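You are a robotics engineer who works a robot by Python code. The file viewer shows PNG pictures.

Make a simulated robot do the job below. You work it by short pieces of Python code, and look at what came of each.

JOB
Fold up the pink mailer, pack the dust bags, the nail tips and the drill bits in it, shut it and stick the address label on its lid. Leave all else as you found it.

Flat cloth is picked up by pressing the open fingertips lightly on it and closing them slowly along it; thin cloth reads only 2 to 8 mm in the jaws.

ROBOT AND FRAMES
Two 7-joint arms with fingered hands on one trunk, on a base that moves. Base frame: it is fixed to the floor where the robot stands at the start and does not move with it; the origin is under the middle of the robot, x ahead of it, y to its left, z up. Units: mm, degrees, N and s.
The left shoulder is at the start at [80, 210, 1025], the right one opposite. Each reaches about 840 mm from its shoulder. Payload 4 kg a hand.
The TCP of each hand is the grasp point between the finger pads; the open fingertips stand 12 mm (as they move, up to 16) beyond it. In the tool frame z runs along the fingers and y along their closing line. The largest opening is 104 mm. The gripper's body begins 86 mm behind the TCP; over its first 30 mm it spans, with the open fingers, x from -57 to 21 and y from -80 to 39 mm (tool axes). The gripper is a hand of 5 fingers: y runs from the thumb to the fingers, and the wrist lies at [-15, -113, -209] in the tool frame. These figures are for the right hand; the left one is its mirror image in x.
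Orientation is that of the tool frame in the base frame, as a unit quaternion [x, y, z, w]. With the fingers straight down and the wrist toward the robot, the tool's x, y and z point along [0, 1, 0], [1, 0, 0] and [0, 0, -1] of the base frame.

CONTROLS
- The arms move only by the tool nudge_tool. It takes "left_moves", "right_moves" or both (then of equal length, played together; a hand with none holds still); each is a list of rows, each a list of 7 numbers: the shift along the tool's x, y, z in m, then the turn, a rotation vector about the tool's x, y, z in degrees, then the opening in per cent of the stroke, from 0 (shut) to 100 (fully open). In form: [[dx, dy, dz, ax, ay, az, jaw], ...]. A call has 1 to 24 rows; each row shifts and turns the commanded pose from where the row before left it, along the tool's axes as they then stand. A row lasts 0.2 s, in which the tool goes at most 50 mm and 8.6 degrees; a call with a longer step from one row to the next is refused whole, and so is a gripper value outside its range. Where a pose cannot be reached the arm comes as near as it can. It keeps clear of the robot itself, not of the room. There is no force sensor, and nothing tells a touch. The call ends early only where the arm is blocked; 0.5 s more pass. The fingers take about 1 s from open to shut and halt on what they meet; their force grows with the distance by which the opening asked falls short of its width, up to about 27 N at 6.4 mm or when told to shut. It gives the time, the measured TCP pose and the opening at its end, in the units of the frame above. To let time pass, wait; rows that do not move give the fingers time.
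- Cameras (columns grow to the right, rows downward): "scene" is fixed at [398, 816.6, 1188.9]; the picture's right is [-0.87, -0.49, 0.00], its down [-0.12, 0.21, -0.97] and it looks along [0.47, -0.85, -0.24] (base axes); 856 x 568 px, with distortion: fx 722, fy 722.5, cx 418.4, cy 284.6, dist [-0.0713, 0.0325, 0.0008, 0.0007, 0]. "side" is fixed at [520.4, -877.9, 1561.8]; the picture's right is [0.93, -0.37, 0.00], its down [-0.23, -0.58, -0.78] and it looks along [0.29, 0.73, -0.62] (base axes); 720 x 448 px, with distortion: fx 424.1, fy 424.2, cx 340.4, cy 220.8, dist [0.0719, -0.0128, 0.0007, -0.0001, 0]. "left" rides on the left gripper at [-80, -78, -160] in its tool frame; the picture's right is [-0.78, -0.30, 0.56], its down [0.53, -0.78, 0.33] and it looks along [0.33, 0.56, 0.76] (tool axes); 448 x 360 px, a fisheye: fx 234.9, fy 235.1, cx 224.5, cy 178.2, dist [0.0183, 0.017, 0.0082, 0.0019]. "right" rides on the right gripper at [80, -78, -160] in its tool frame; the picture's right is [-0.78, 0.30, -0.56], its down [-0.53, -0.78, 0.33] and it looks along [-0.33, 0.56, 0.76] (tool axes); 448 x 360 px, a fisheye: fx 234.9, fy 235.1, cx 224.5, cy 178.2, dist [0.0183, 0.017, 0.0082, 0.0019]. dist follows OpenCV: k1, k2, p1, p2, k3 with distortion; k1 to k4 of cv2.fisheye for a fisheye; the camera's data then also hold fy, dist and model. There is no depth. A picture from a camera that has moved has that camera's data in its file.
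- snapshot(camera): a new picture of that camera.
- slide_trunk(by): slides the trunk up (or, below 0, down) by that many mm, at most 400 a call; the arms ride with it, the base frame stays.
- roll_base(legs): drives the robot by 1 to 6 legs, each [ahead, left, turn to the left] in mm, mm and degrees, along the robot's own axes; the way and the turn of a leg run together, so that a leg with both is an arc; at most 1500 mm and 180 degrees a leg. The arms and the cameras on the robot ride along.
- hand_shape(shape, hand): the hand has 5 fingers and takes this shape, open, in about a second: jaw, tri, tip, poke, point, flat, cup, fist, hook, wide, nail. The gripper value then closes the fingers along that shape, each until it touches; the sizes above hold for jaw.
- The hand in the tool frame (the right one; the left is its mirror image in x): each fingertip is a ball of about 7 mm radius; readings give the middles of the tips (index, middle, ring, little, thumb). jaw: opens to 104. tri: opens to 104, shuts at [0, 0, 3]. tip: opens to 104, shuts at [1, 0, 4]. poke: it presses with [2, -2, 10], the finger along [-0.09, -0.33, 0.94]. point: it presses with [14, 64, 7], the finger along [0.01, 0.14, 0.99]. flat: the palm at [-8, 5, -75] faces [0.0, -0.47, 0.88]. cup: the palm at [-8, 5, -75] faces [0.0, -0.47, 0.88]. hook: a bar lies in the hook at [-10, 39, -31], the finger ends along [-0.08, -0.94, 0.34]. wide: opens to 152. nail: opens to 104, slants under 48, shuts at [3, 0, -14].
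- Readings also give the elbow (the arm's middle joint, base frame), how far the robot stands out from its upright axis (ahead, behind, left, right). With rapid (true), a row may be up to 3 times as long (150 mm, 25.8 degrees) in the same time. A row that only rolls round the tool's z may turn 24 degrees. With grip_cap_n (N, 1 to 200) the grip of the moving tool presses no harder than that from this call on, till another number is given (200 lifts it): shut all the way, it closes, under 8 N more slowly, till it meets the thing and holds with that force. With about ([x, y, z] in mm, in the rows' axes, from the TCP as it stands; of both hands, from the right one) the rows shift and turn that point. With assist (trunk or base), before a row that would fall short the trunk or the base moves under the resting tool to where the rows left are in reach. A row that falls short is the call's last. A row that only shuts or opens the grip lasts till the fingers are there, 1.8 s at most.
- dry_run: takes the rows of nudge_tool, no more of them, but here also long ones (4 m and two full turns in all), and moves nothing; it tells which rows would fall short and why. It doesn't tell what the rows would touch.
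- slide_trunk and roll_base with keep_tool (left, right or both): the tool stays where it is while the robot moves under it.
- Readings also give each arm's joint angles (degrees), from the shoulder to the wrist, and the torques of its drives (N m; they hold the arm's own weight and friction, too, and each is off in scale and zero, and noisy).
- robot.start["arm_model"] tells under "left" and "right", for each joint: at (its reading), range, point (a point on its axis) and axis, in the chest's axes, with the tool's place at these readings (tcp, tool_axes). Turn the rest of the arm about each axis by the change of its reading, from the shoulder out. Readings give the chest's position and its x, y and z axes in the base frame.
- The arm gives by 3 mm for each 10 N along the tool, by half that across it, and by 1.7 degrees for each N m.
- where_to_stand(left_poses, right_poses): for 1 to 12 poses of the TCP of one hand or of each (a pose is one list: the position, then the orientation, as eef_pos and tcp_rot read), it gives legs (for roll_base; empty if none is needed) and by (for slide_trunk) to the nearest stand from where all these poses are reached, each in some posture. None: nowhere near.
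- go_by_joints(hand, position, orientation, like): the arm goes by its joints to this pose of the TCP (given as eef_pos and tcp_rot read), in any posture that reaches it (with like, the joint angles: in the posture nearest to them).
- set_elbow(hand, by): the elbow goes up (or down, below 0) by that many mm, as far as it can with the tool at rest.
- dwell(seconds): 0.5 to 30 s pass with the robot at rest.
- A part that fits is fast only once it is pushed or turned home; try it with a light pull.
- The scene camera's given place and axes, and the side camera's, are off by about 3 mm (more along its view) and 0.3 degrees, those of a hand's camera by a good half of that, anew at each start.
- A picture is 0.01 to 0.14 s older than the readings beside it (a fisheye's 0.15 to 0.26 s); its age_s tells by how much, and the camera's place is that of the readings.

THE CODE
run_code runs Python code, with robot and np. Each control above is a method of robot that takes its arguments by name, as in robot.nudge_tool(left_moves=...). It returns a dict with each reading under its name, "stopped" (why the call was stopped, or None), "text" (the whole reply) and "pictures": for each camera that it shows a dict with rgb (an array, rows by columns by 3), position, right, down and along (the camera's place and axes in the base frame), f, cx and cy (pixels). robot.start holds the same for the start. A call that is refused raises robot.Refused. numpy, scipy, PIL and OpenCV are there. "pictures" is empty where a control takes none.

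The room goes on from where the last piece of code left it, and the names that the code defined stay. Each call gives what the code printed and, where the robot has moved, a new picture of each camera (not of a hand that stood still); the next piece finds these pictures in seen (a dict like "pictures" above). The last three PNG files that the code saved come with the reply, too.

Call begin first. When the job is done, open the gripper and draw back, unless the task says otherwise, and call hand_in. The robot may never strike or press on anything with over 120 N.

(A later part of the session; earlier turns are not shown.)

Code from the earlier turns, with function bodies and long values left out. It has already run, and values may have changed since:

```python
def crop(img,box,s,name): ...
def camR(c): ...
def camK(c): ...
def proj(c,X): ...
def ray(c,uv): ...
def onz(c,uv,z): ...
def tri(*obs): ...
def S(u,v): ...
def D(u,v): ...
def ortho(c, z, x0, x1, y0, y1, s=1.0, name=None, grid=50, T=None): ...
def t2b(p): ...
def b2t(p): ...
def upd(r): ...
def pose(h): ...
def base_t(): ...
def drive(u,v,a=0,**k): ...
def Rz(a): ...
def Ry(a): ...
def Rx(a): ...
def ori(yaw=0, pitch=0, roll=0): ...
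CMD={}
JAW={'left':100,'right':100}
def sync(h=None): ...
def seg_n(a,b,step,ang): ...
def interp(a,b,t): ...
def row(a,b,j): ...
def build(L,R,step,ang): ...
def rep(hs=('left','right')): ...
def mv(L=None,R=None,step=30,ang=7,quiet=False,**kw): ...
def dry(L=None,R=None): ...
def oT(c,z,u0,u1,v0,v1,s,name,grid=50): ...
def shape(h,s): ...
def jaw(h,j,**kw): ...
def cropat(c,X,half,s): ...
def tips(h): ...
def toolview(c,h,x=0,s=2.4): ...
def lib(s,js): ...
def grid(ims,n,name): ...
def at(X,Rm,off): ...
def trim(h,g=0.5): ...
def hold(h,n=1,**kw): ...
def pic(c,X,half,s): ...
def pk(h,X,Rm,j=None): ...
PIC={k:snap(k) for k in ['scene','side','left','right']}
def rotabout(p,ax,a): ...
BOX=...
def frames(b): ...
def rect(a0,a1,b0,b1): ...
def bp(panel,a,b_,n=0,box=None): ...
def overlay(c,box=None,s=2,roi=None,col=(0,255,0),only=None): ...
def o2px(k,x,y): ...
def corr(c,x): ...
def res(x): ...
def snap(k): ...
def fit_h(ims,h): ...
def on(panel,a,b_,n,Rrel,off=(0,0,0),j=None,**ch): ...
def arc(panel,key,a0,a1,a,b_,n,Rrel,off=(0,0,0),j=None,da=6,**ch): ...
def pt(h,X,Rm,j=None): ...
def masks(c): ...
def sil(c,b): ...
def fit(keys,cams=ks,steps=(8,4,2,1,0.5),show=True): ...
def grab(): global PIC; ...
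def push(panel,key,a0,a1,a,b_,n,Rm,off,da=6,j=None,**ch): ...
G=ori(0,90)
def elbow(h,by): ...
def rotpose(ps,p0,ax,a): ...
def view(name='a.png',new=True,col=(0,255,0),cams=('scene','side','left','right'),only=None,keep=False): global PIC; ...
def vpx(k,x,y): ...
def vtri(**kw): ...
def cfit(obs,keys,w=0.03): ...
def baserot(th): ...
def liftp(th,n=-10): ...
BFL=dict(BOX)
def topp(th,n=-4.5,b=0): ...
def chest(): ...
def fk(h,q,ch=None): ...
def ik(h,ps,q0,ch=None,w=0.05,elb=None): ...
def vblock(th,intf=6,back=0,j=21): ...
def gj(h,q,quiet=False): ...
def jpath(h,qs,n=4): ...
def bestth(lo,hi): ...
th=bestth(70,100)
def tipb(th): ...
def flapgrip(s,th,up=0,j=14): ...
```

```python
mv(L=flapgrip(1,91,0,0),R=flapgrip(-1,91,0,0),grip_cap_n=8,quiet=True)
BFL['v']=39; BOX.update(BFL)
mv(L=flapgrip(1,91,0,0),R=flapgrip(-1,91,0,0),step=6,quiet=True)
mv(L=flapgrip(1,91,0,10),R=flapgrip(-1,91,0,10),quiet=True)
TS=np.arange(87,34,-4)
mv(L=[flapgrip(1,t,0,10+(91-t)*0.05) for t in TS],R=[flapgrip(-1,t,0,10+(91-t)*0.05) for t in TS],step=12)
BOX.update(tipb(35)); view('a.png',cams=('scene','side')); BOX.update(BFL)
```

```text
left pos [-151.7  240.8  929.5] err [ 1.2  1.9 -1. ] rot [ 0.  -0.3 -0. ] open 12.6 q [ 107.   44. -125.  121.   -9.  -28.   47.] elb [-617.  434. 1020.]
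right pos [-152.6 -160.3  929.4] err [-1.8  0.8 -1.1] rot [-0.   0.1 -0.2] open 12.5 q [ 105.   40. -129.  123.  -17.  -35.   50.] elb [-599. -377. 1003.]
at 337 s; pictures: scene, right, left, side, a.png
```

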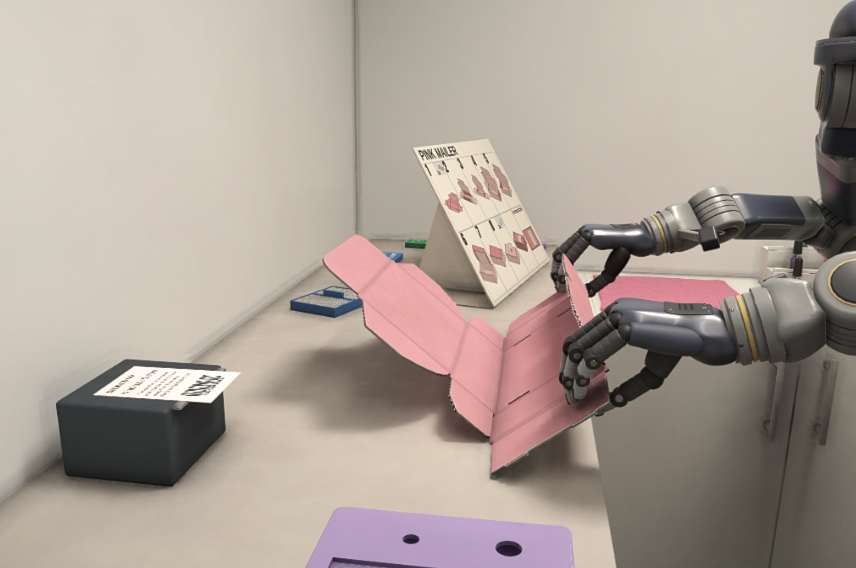

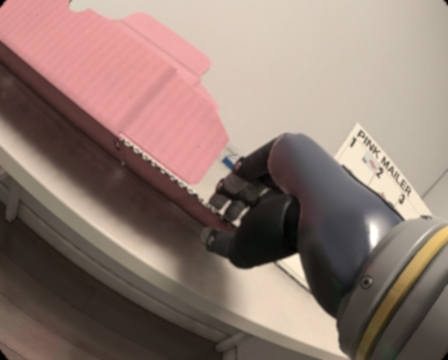

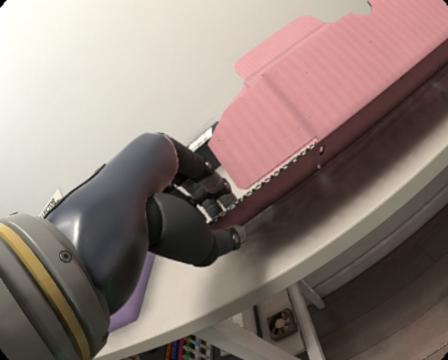

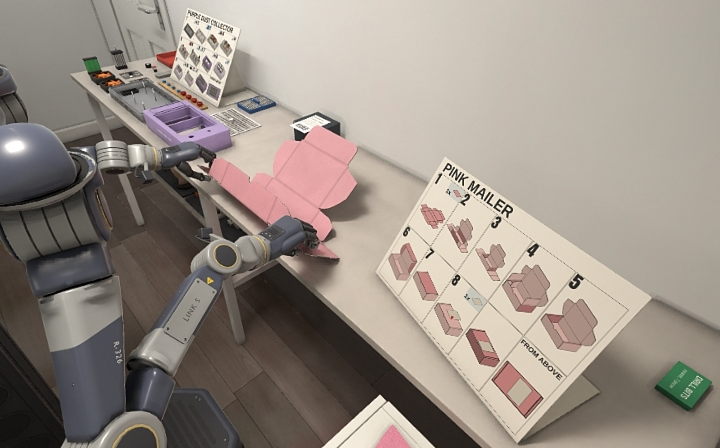

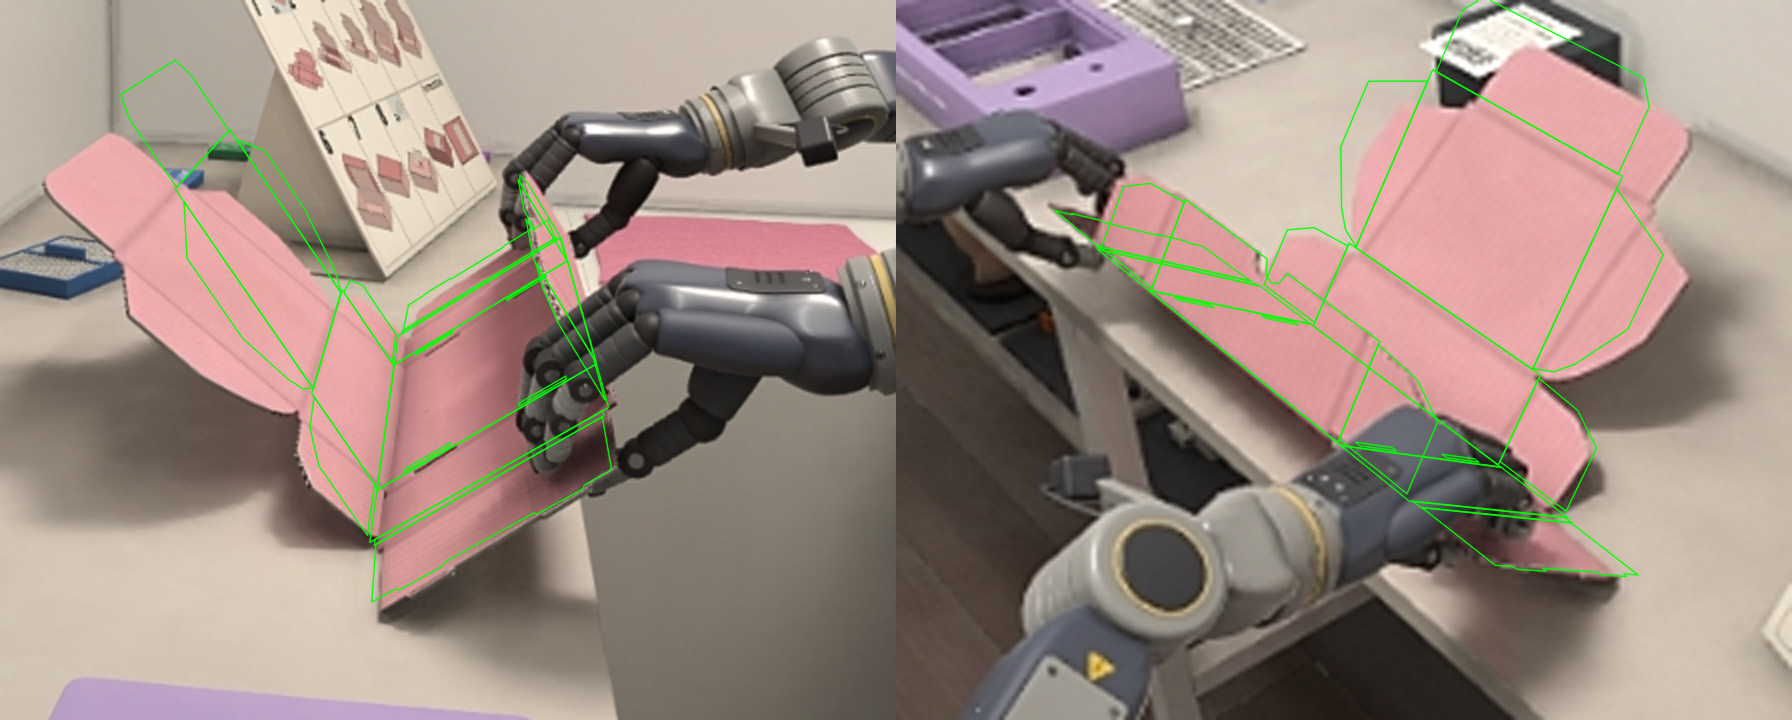

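```python
def fg2(s,th,j,da=0,dn=0): return (bp('base',-48+da,s*200,-1.3+dn,tipb(th)),ori(-s*8,36+(35-th)*0.2),j)
TS=[(31,13),(27,14),(23,15),(19,16),(15,17),(11,18)]
mv(L=[fg2(1,t,j) for t,j in TS],R=[fg2(-1,t,j) for t,j in TS],step=8)
view('a.png',cams=('scene','side'),col=None)
mv(L=[fg2(1,8,22,-12),fg2(1,3,26,-22),fg2(1,0,40,-45)],R=[fg2(-1,8,22,-12),fg2(-1,3,26,-22),fg2(-1,0,40,-45)],step=5)
mv(L=([-215,250,960],ori(-8,25)),R=([-215,-170,960],ori(8,25)),quiet=True)
mv(L=([-150,260,1000],ori(-25,15)),R=([-150,-180,1000],ori(25,15)))
BOX.update(BFL); BOX.update(B=88,LID=0); VZ=950
grab(); fit(['u','v','yaw','B','LID','F']); view('b.png',new=False)
```

```text
left pos [-170.4  241.4  882.6] err [ 1.2  2.6 -2.4] rot [0.1 0.1 0.1] open 18.0 q [ 106.   51. -141.  113.  -68.  -27.  107.] elb [-617.  464. 1047.]
right pos [-170.8 -161.3  885.4] err [-1.3 -0.1  0.4] rot [ 0.1  0.  -0.1] open 17.7 q [ 105.   47. -144.  114.  -65.  -33.  100.] elb [-604. -411. 1034.]
left pos [-184.9  240.7  876.1] err [33.6  2.2 13.7] rot [0.1 1.1 0.1] open 22.8 q [ 103.   56. -146.  112.  -77.  -35.  118.] elb [-606.  484. 1069.]
right pos [-180.3 -160.7  881.5] err [36.1  0.8 19.1] rot [-0.2  1.9 -0.2] open 22.4 q [  98.   53. -147.  114.  -68.  -41.  108.] elb [-579. -430. 1054.]
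left pos [-111.6  261.5 1011.7] err [38.4  1.5 11.7] rot [0.3 1.2 0.1] open 40.1 q [ 76.  86. -95. 111.  72. -37.  16.] elb [-490.  530. 1202.]
right pos [-109.4 -180.1 1014.6] err [40.6 -0.1 14.6] rot [-0.3  1.3 -0.1] open 39.5 q [ 72.  85. -94. 114.  63. -41.  27.] elb [-461. -478. 1197.]
{'u': -132.3, 'v': 45.0, 'yaw': 0.3, 'B': 80.0, 'LID': 3.0, 'F': 77.0}
at 346 s; pictures: scene, right, left, side, a.png, b.png
```

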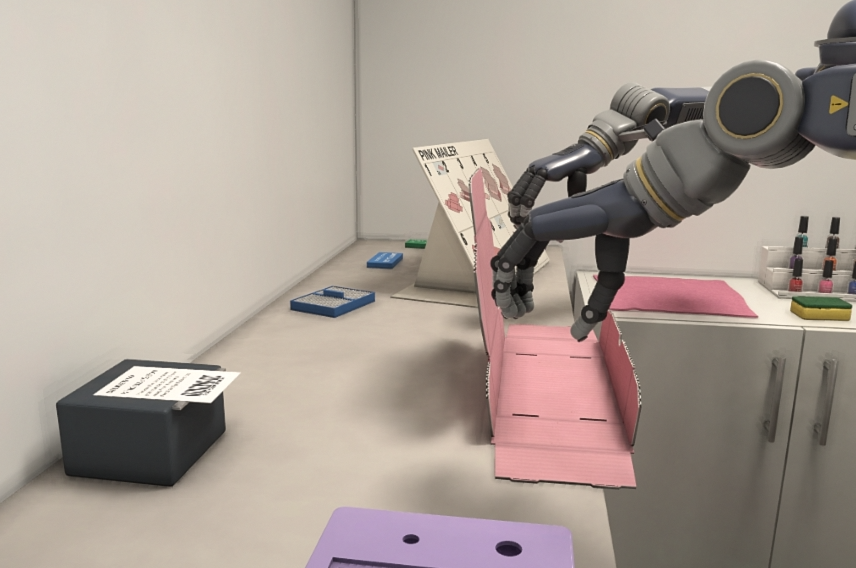

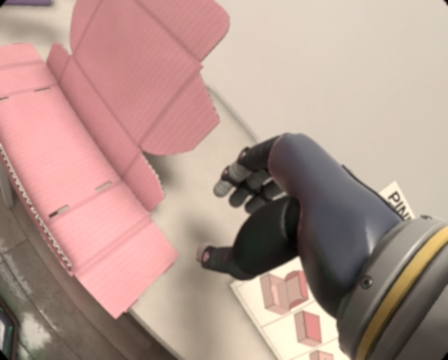

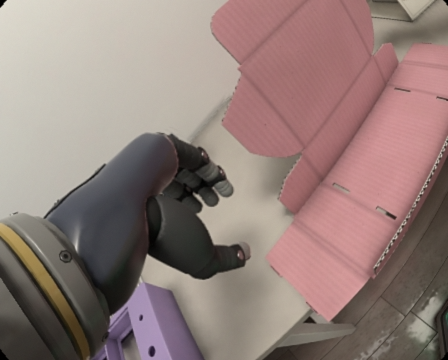

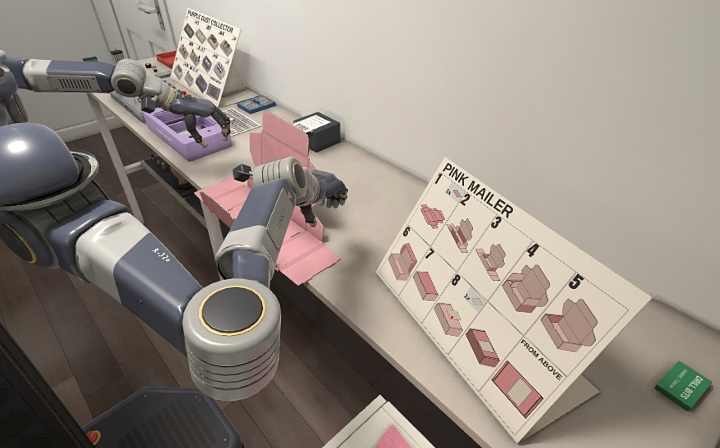

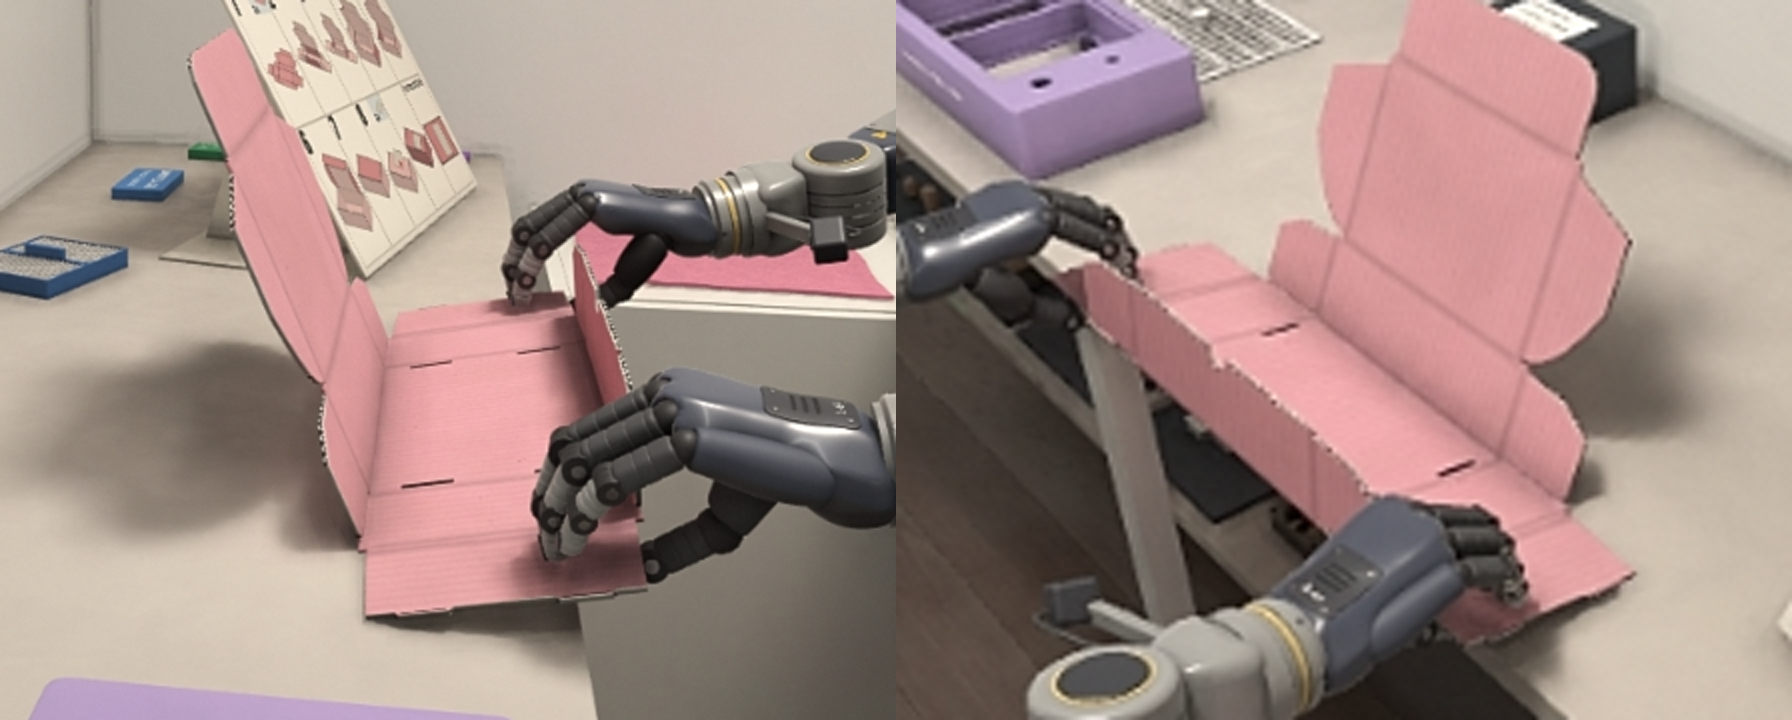

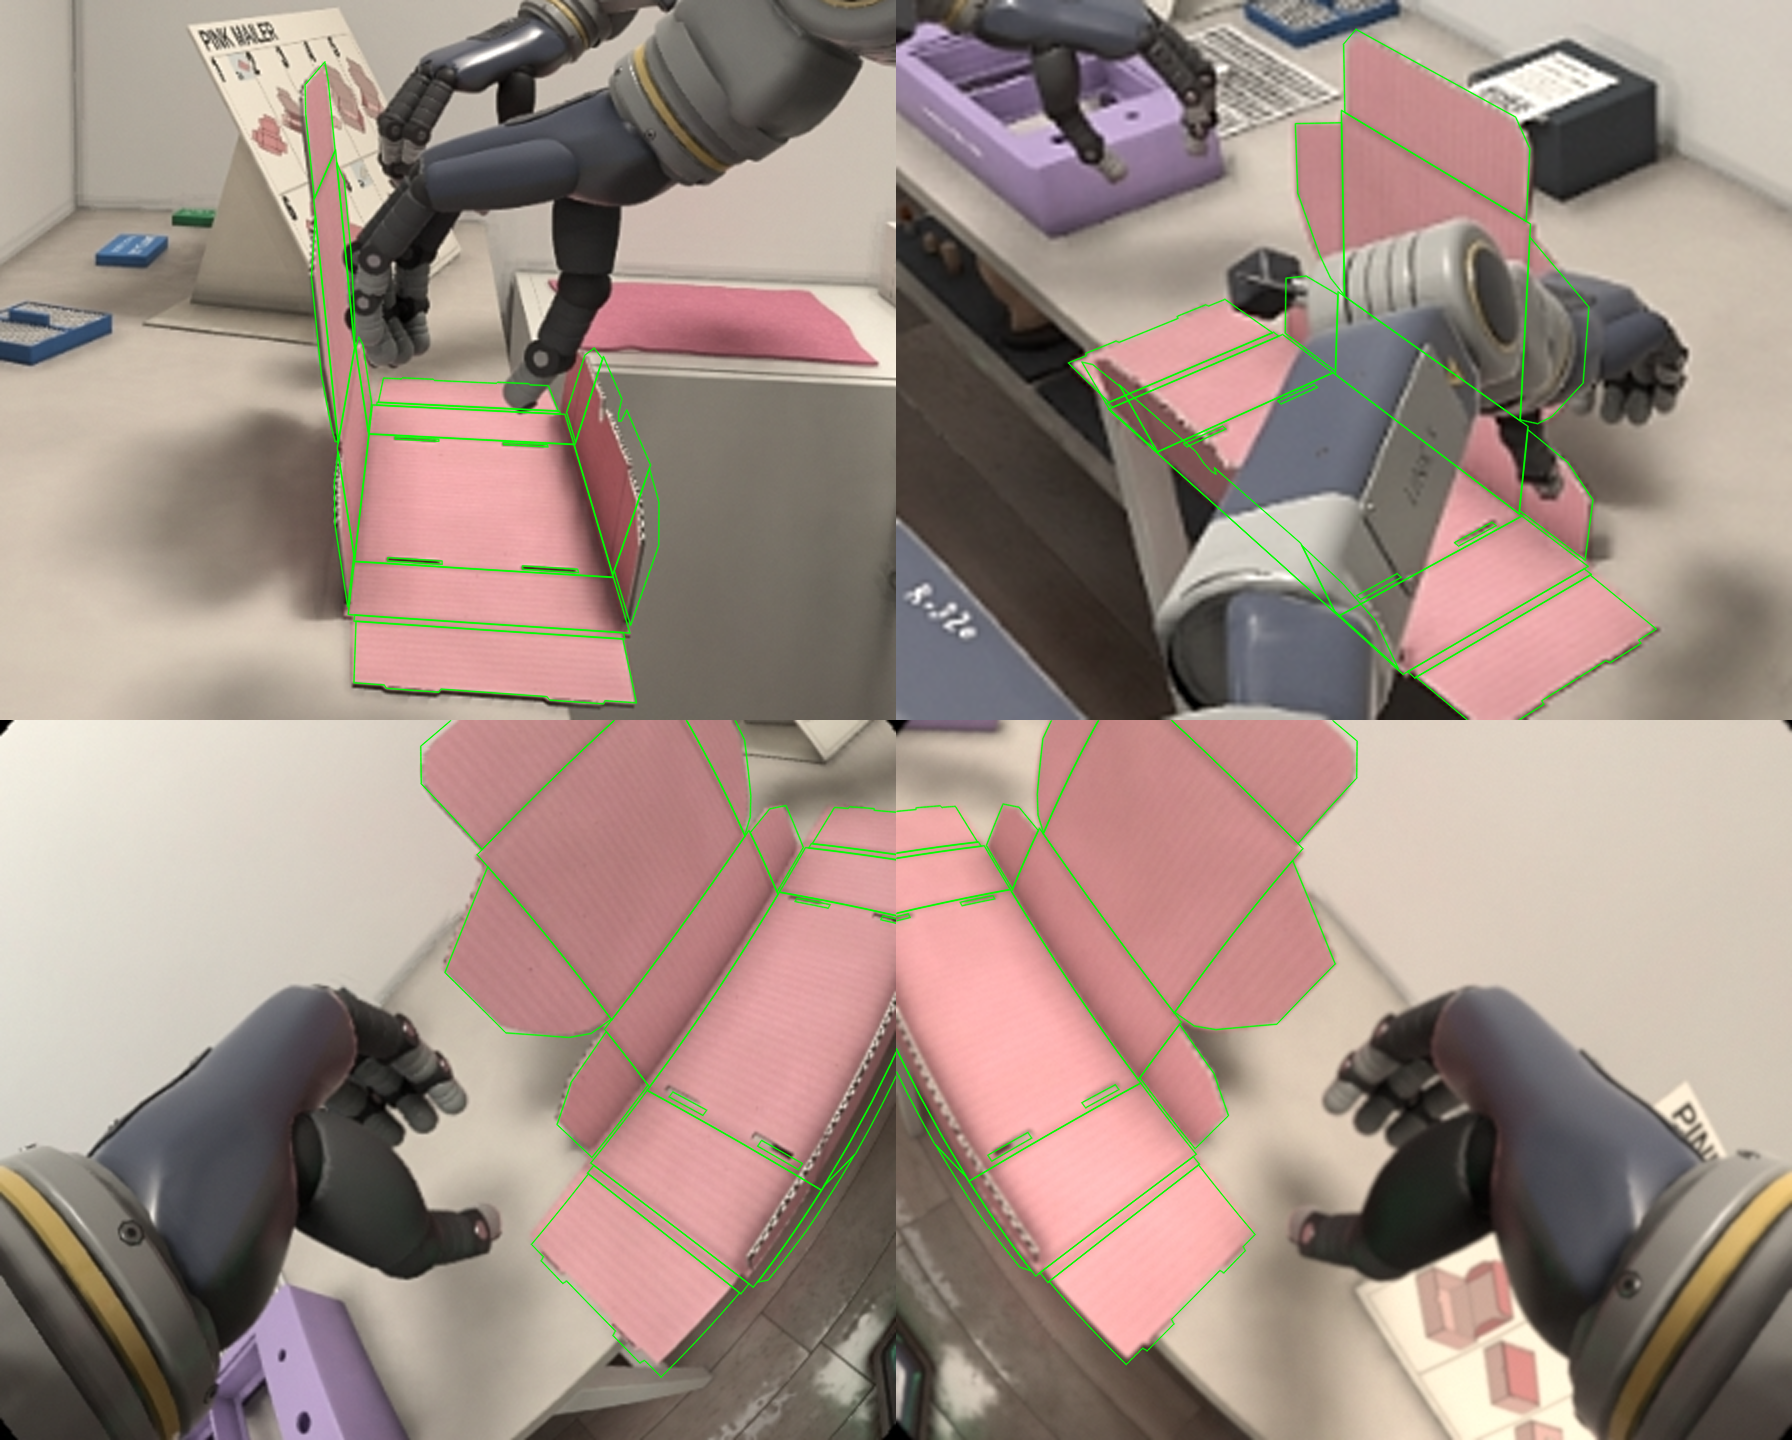

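```python
def mv(L=None,R=None,step=30,ang=7,quiet=False,tol=14,**kw):
    hs,rows,ps=build(L,R,step,ang); N=len(rows[hs[0]]); r=None
    for i in range(0,N,24):
        r=upd(robot.nudge_tool(**{h+'_moves':rows[h][i:i+24] for h in hs},**kw))
        for h in hs: CMD[h],JAW[h]=ps[h][min(i+23,N-1)]
        first=r['text'].split('clock:')[0].strip()
        bad=any(np.linalg.norm(pose(h)[0]-CMD[h][0])>tol for h in hs)
        if first: print('NOTE:',first[:400])
        if r.get('stopped') or bad or 'short' in r['text']:
            print([l for l in r['text'].split('\n') if 'short' in l or 'stop' in l]); rep(hs)
            for h in hs: sync(h)
            raise RuntimeError('stopped or short')
    if not quiet: rep(hs)
    return r
sync(); BOX.update(F=86,B=82,LID=1)
mv(L=([-60,290,1020],ori(-25,10)),R=([-100,-120,1040],ori(10,5)))
drive(-650,45,0); sync()
mv(R=[([-195,-20,1010],ori(0,0),35),on('F',-170,-30,-1.3,G)])
mv(R=on('F',-105,-30,-1.3,G),step=15,quiet=True)
jaw('right',0,grip_cap_n=10)
mv(R=(CMD['right'][0]+[0,0,1],None),quiet=True)
BOX['u']+=37
mv(R=(CMD['right'][0]+[37,0,0],None),step=6)
jaw('right',100)
grab(); fit(['u','v','yaw','B','LID']); view(new=False)
```

```text
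left pos [ -60.6  290.4 1019.7] err [-0.6  0.4 -0.3] rot [-0.2 -0.1  0. ] open 40.1 q [ 69.  87. -93.  96.  84. -40.   3.] elb [-452.  519. 1215.]
right pos [-101.5 -118.3 1040.4] err [-1.5  1.7  0.4] rot [-0.2  0.1  0.1] open 39.5 q [ 50.  90. -88. 111.  56. -66.  58.] elb [-356. -428. 1235.]
base [-651.5   51.4    0. ]
right pos [-210.    15.   962.5] err [ 0.7  0.4 -0.6] rot [0.3 0.2 0.3] open 35.9 q [  24.   84. -101.  116.   38.  -86.   97.] elb [-305. -300. 1195.]
right pos [-167.6   14.   899.3] err [ 1.5 -0.7  0.1] rot [0.2 0.1 0.2] open 0.1 q [  24.   78. -108.  105.   31.  -75.   95.] elb [-306. -297. 1167.]
{'u': -92.3, 'v': 36.9, 'yaw': -5.9, 'B': 82.0, 'LID': 0.5}
at 363 s; pictures: scene, right, left, side, a.png
```

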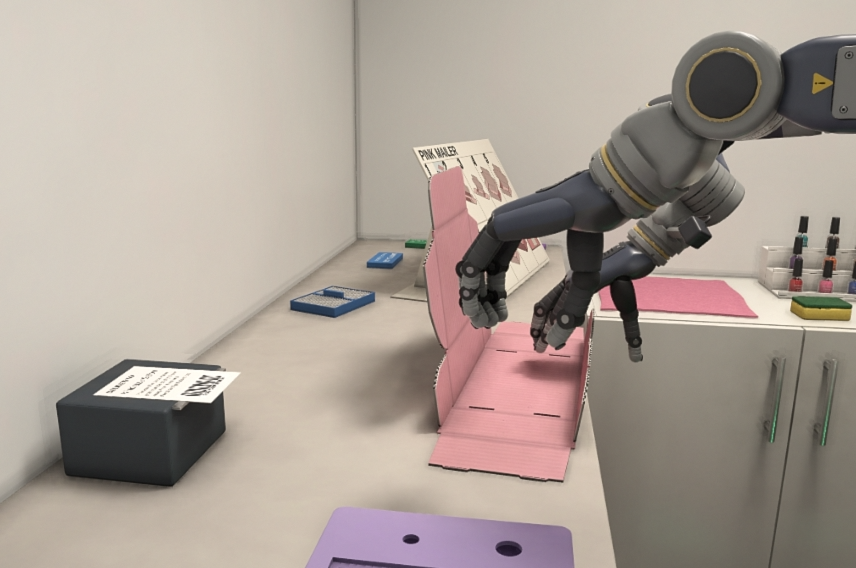

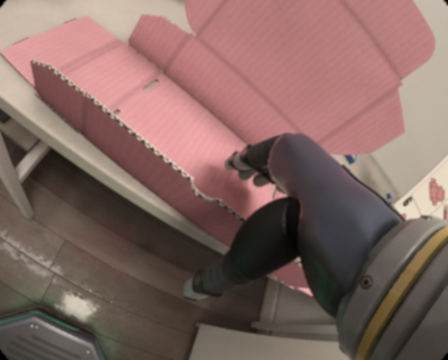

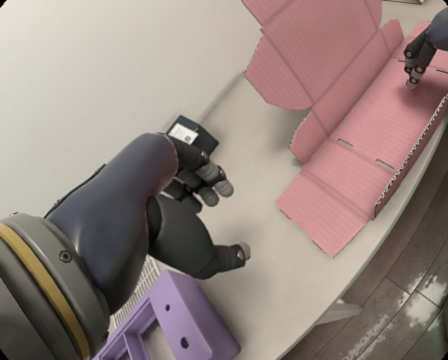

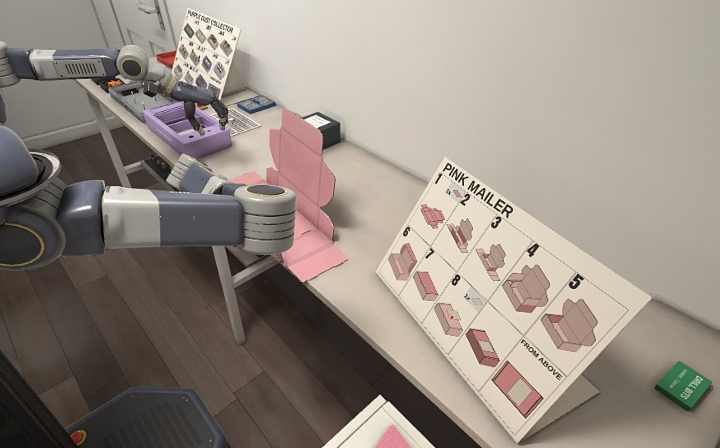

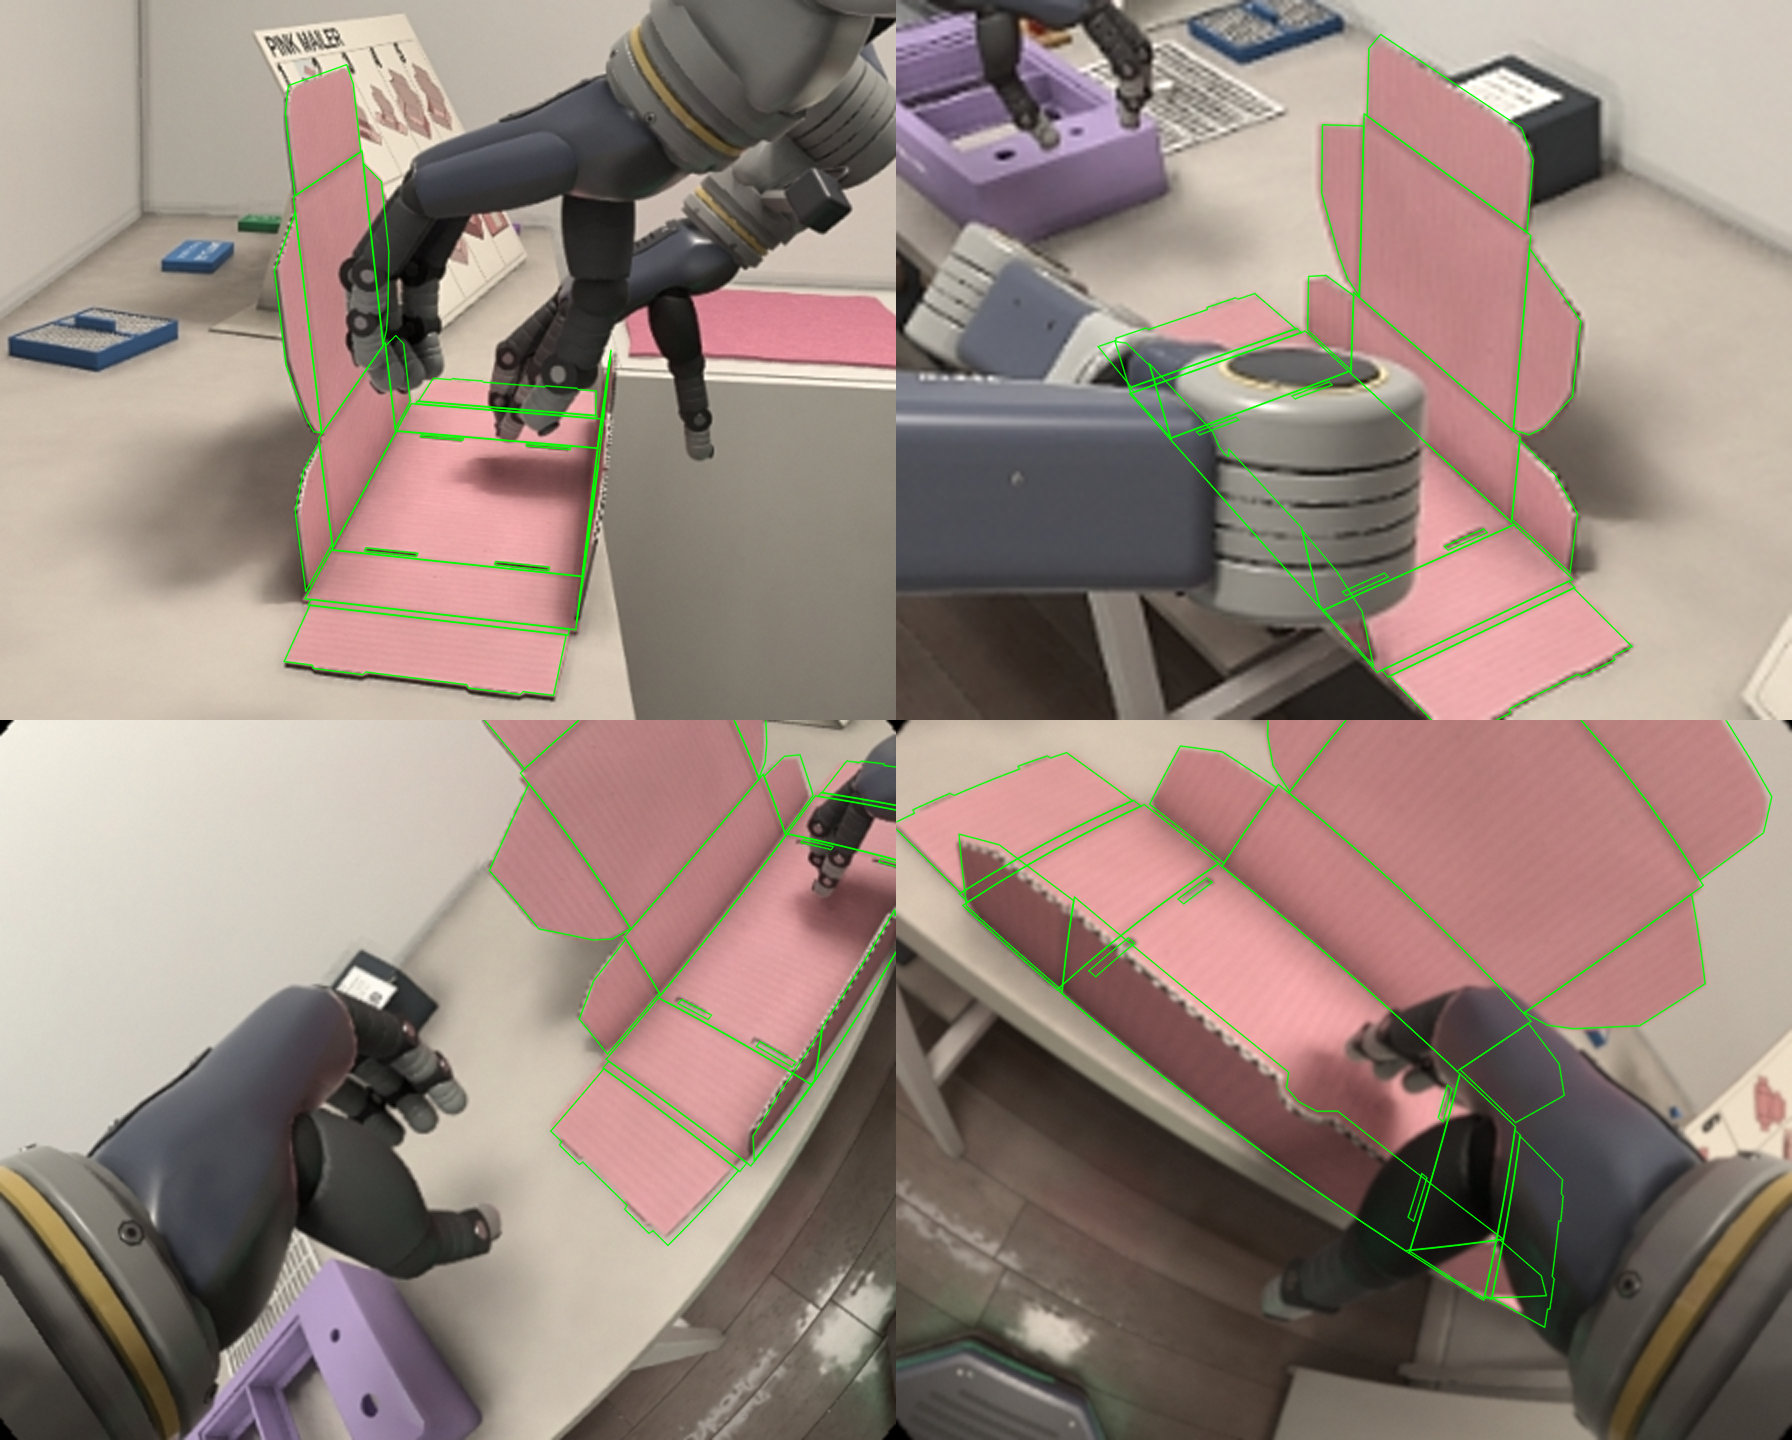

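```python
def RB(): return Rz(BOX['yaw'])
def bo(yaw,pitch=0,roll=0): return RB()@ori(yaw,pitch,roll)
mv(R=([-260,0,1010],ori(0,10)),L=([-130,330,1040],ori(-45,10)),quiet=True)
drive(-535,60,0); sync()
shape('left','point')
def holdF(h,a,b_,n,pitch=4): return (bp('base',a-58,b_,n+4),bo(0,pitch),100)
def holdj(a,b_,n,pitch=3,yaw=0):
    Rm=bo(yaw,pitch); return (at(bp('base',a,b_,n),Rm,[0,58.5,3.6]),Rm,100)
def backp(B,n=-10): 
    return pt('left',bp('B',128,88,n,dict(BOX,B=B)),RB()@Ry(max(0,(100-B)*0.45))@ori(-100+max(0,B-95)*0.35,25))
pre=pt('left',bp('B',128,200,-25),backp(82)[1])
dry(L=[pre,backp(82,-22),backp(100),backp(120),backp(140)])
mv(R=holdj(-30,50,70),L=pt('left',bp('B',160,230,-25),backp(82)[1]))
mv(R=holdj(-30,50,14),L=pre,step=15,quiet=True)
mv(R=holdj(-30,50,-1),L=backp(82,-22),step=10)
view()
```

```text
base [-529.9   58.9    0.1]
left point 0.0 [[-13.6, 64.5, -1.3], [9.9, -8.2, -55.0], [25.5, -10.4, -57.1], [35.9, -9.1, -61.1], [-18.9, 33.2, -27.1]]
left hand would fall short: row 1, 2 (row 1: joint 4 at its end (1 is at the shoulder); short by 33.0 mm and 12.0 degrees; another posture of the arm reaches the last pose; with assist the robot looks for a place from which the rows are in reach)
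left fingertips at the last pose, as now bent (base frame): [[695.0, 110.0, 911.0], [688.0, 201.0, 930.0], [700.0, 210.0, 931.0], [711.0, 215.0, 935.0], [677.0, 147.0, 921.0]]
['left hand out of reach, approached as far as the arm can: row 8 (row 8: joint 4 at its end (1 is at the shoulder); short by 15.0 mm and 6.0 degrees)']
left pos [ 46.3 312.3 945.3] err [-16.1   6.3  24.5] rot [ 4.1 -1.2 12.2] open 95.9 q [  24.   77.  -74.    3.  126. -107. -107.] elb [-195.  407. 1154.]
right pos [-173.9   87.4  943.9] err [ 1.5 -8.3  9.7] rot [-0.2 -1.2  0.7] open 97.6 q [   2.   76. -101.  116.   37. -106.  116.] elb [-161. -183. 1156.]
Traceback (most recent call last):
  File "code61", line 14, in <module>
    mv(R=holdj(-30,50,70),L=pt('left',bp('B',160,230,-25),backp(82)[1]))
    ~~^^^^^^^^^^^^^^^^^^^^^^^^^^^^^^^^^^^^^^^^^^^^^^^^^^^^^^^^^^^^^^^^^^
  File "code60", line 13, in mv
    raise RuntimeError('stopped or short')
RuntimeError: stopped or short
at 373 s; pictures: scene, right, left, side
```

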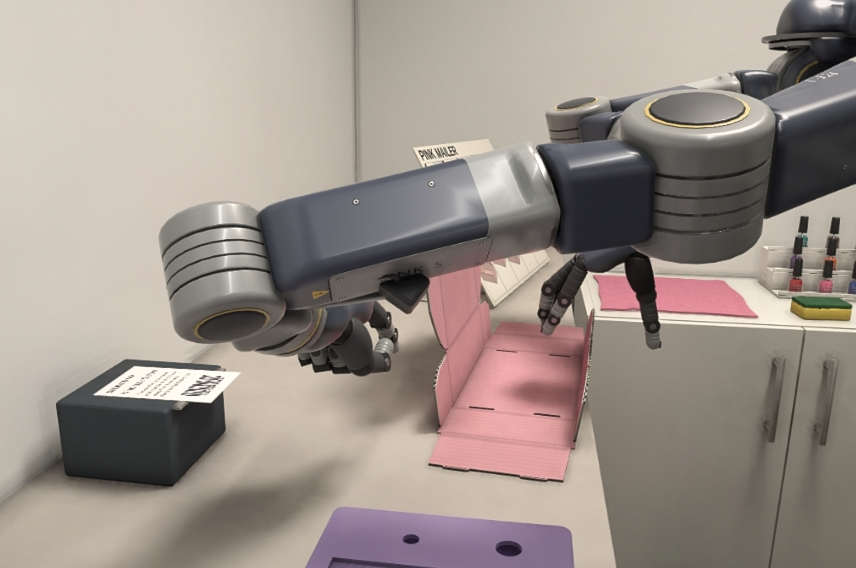

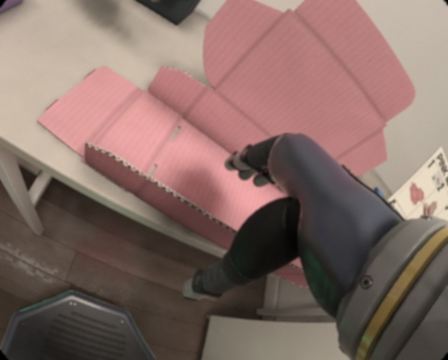

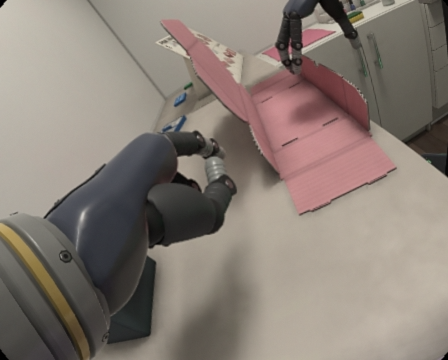

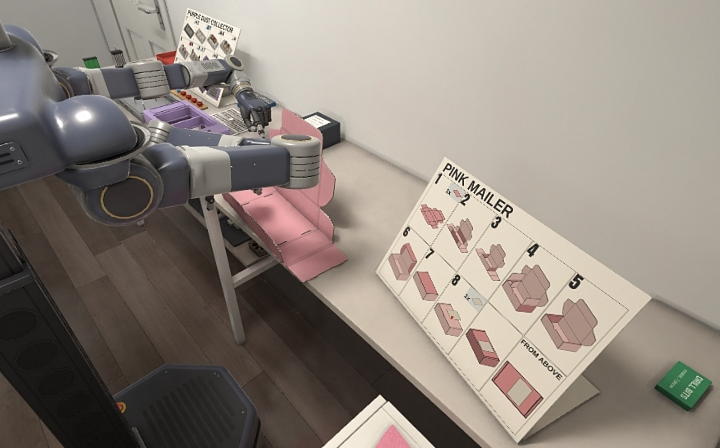

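```python
def backp(B,n=-10,b_=88): 
    return pt('left',bp('B',128,b_,n,dict(BOX,B=B)),RB()@ori(-92+max(0,B-100)*0.2,22))
pre=backp(82,-28,190)
r=dry(L=[pre,backp(82,-26),backp(100),backp(120),backp(140)])
if 'every row' in r['text']:
    mv(R=holdj(-30,50,14),L=pre,step=15,quiet=True)
    mv(R=holdj(-30,50,-1),L=backp(82,-26),step=10)
    view()
```

```text
every row is in reach
left fingertips at the last pose, as now bent (base frame): [[696.0, 109.0, 911.0], [687.0, 198.0, 937.0], [700.0, 208.0, 941.0], [711.0, 213.0, 945.0], [677.0, 145.0, 924.0]]
left pos [ 40.3 167.4 896.8] err [-0.7 -1.9  1.9] rot [-0.1  0.1  0.2] open 95.9 q [  25.   67.  -76.   33.  126.  -84. -100.] elb [-210.  403. 1102.]
right pos [-176.    95.4  869.1] err [-0.7 -0.3  5.9] rot [ 0.1 -1.6  0.2] open 98.1 q [   0.   69. -111.  108.   28.  -99.  121.] elb [-170. -167. 1122.]
at 380 s; pictures: scene, right, left, side, a.png
```

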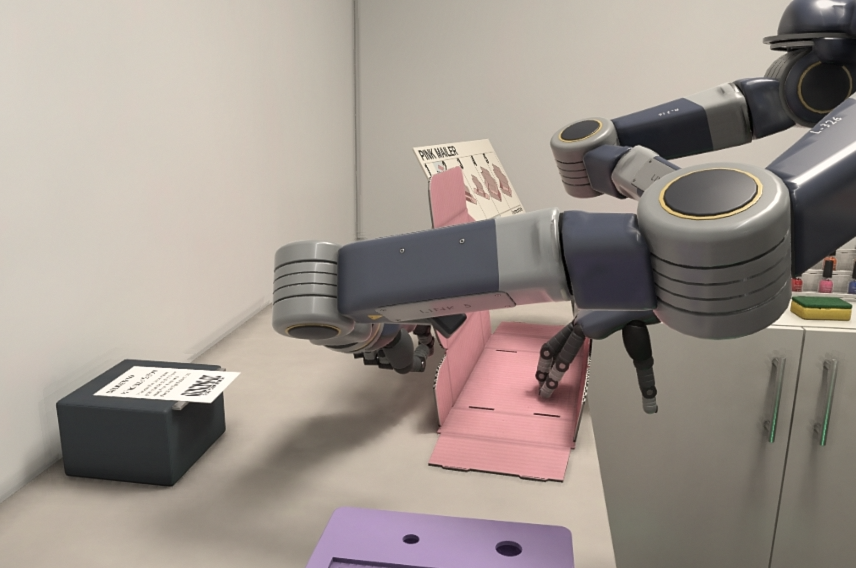

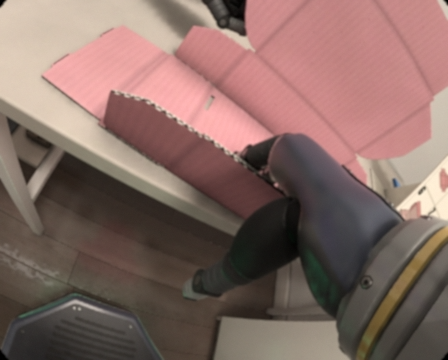

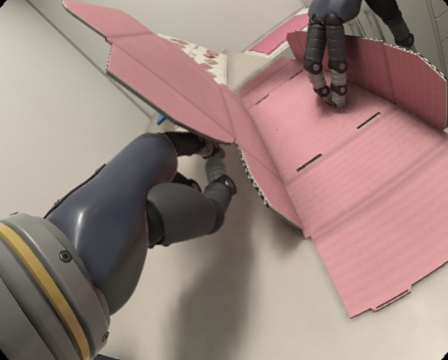

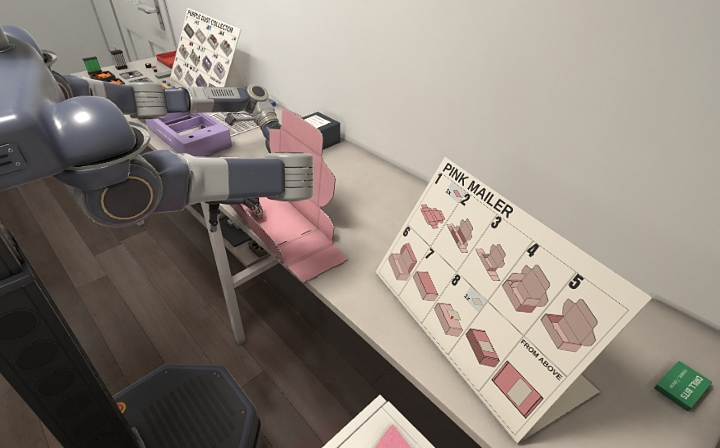

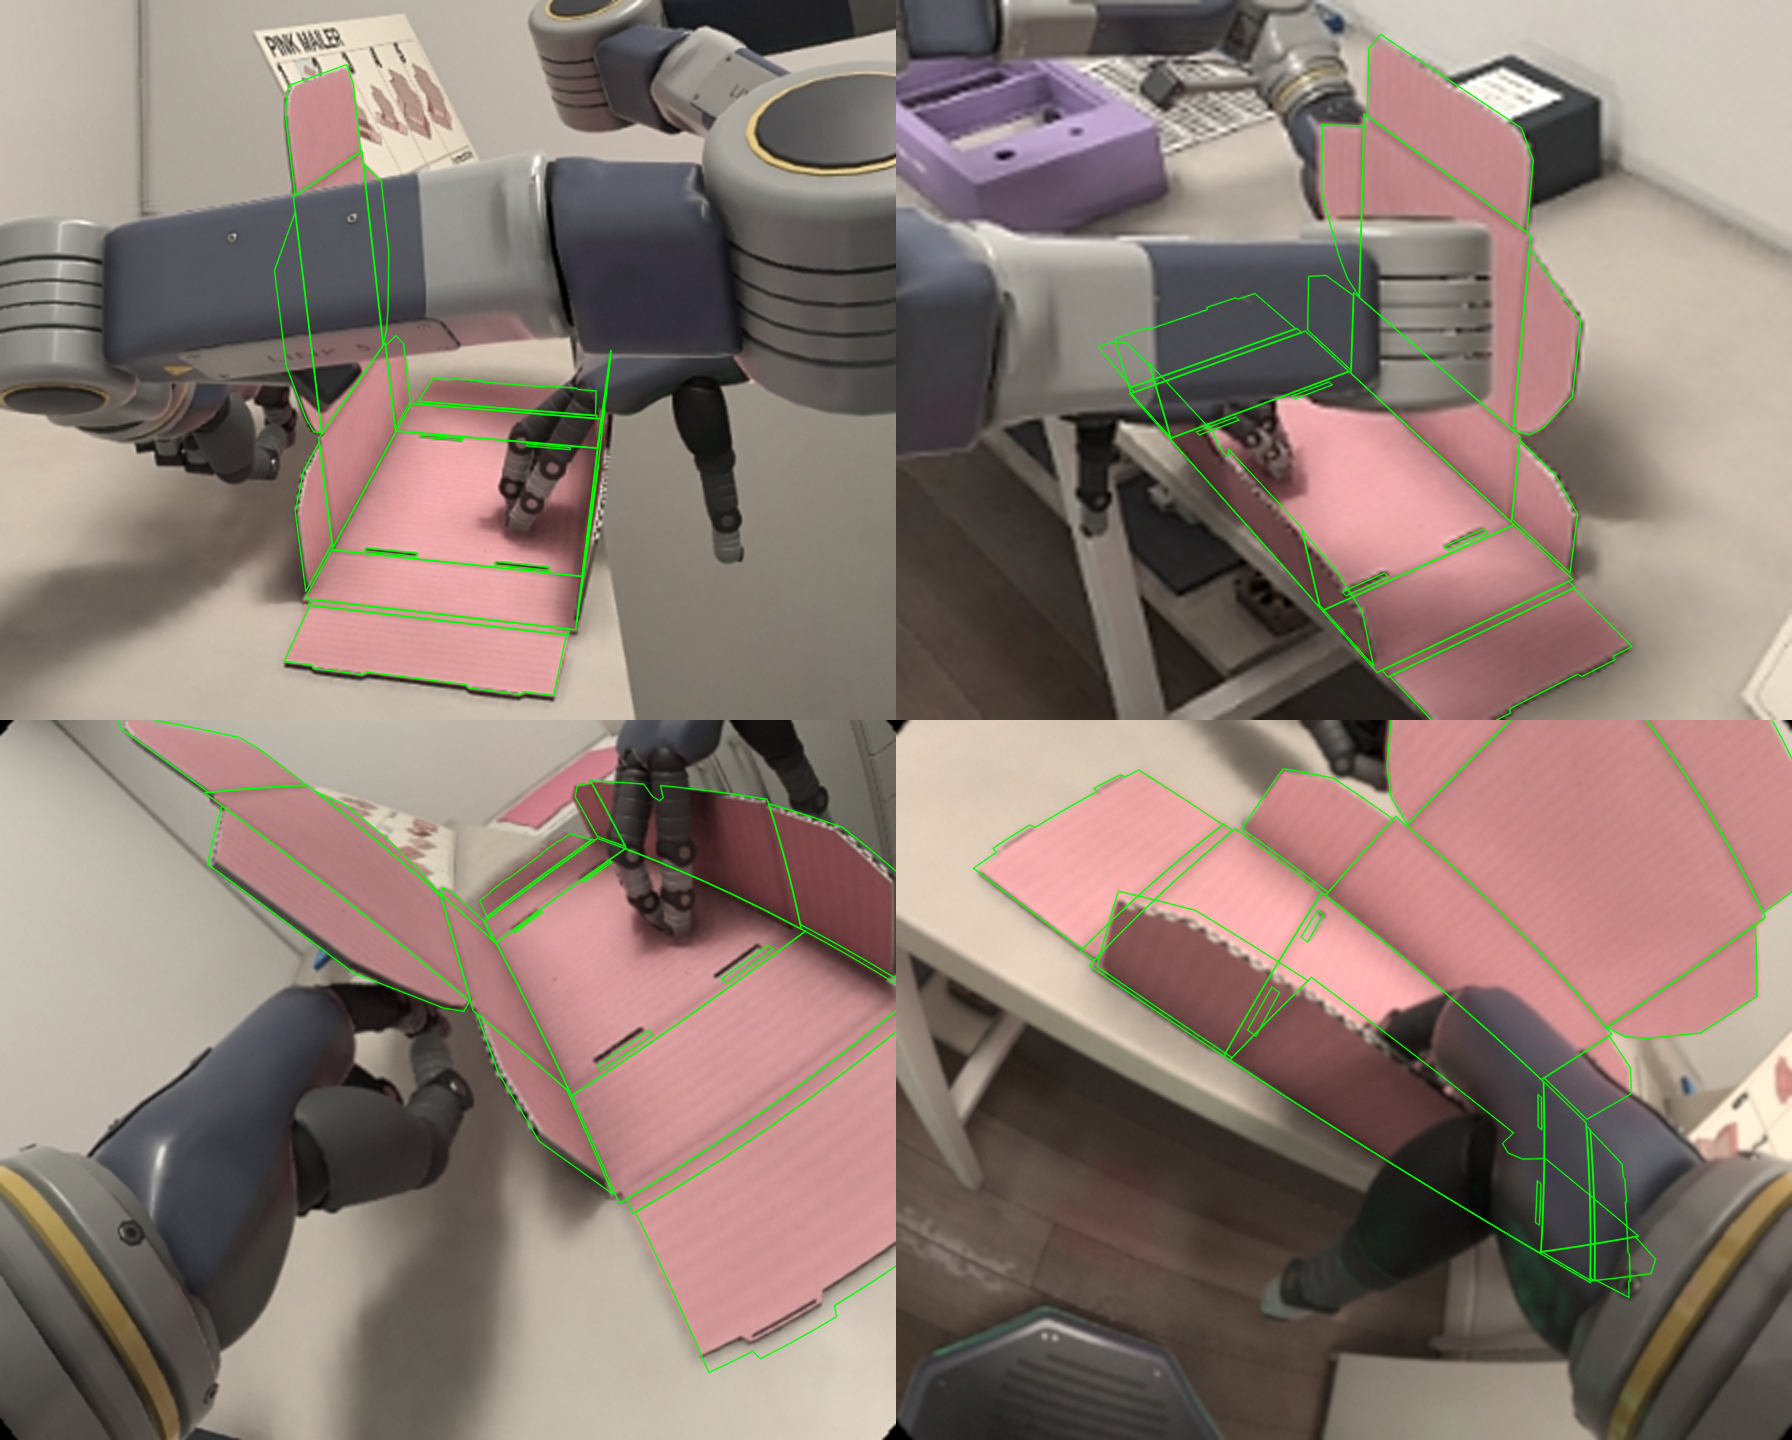

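```python
for top in (115,136):
    mv(L=[backp(B) for B in np.arange(84,top+1,4)]+[backp(top)],step=8,quiet=True)
    grab(); BOX['B']=top-5; fit(['B','LID']); 
    if top>120: view('a.png',new=False,cams=('scene','left'))
    mv(L=[backp(B) for B in np.arange(top-5,84,-6)]+[backp(82,-20)],step=10,quiet=True)
    grab(); BOX.update(B=86,LID=0); fit(['u','v','yaw','B','LID'],cams=('scene','side','right'))
view('b.png',new=False,cams=('scene','left'))
```

```text
{'B': 111.0, 'LID': 0.0}
{'u': -91.7, 'v': 36.9, 'yaw': -5.9, 'B': 92.5, 'LID': -2.5}
{'B': 131.0, 'LID': -2.5}
{'u': -94.1, 'v': 36.9, 'yaw': -6.1, 'B': 94.0, 'LID': 0.5}
at 391 s; pictures: scene, left, side, a.png, b.png
```

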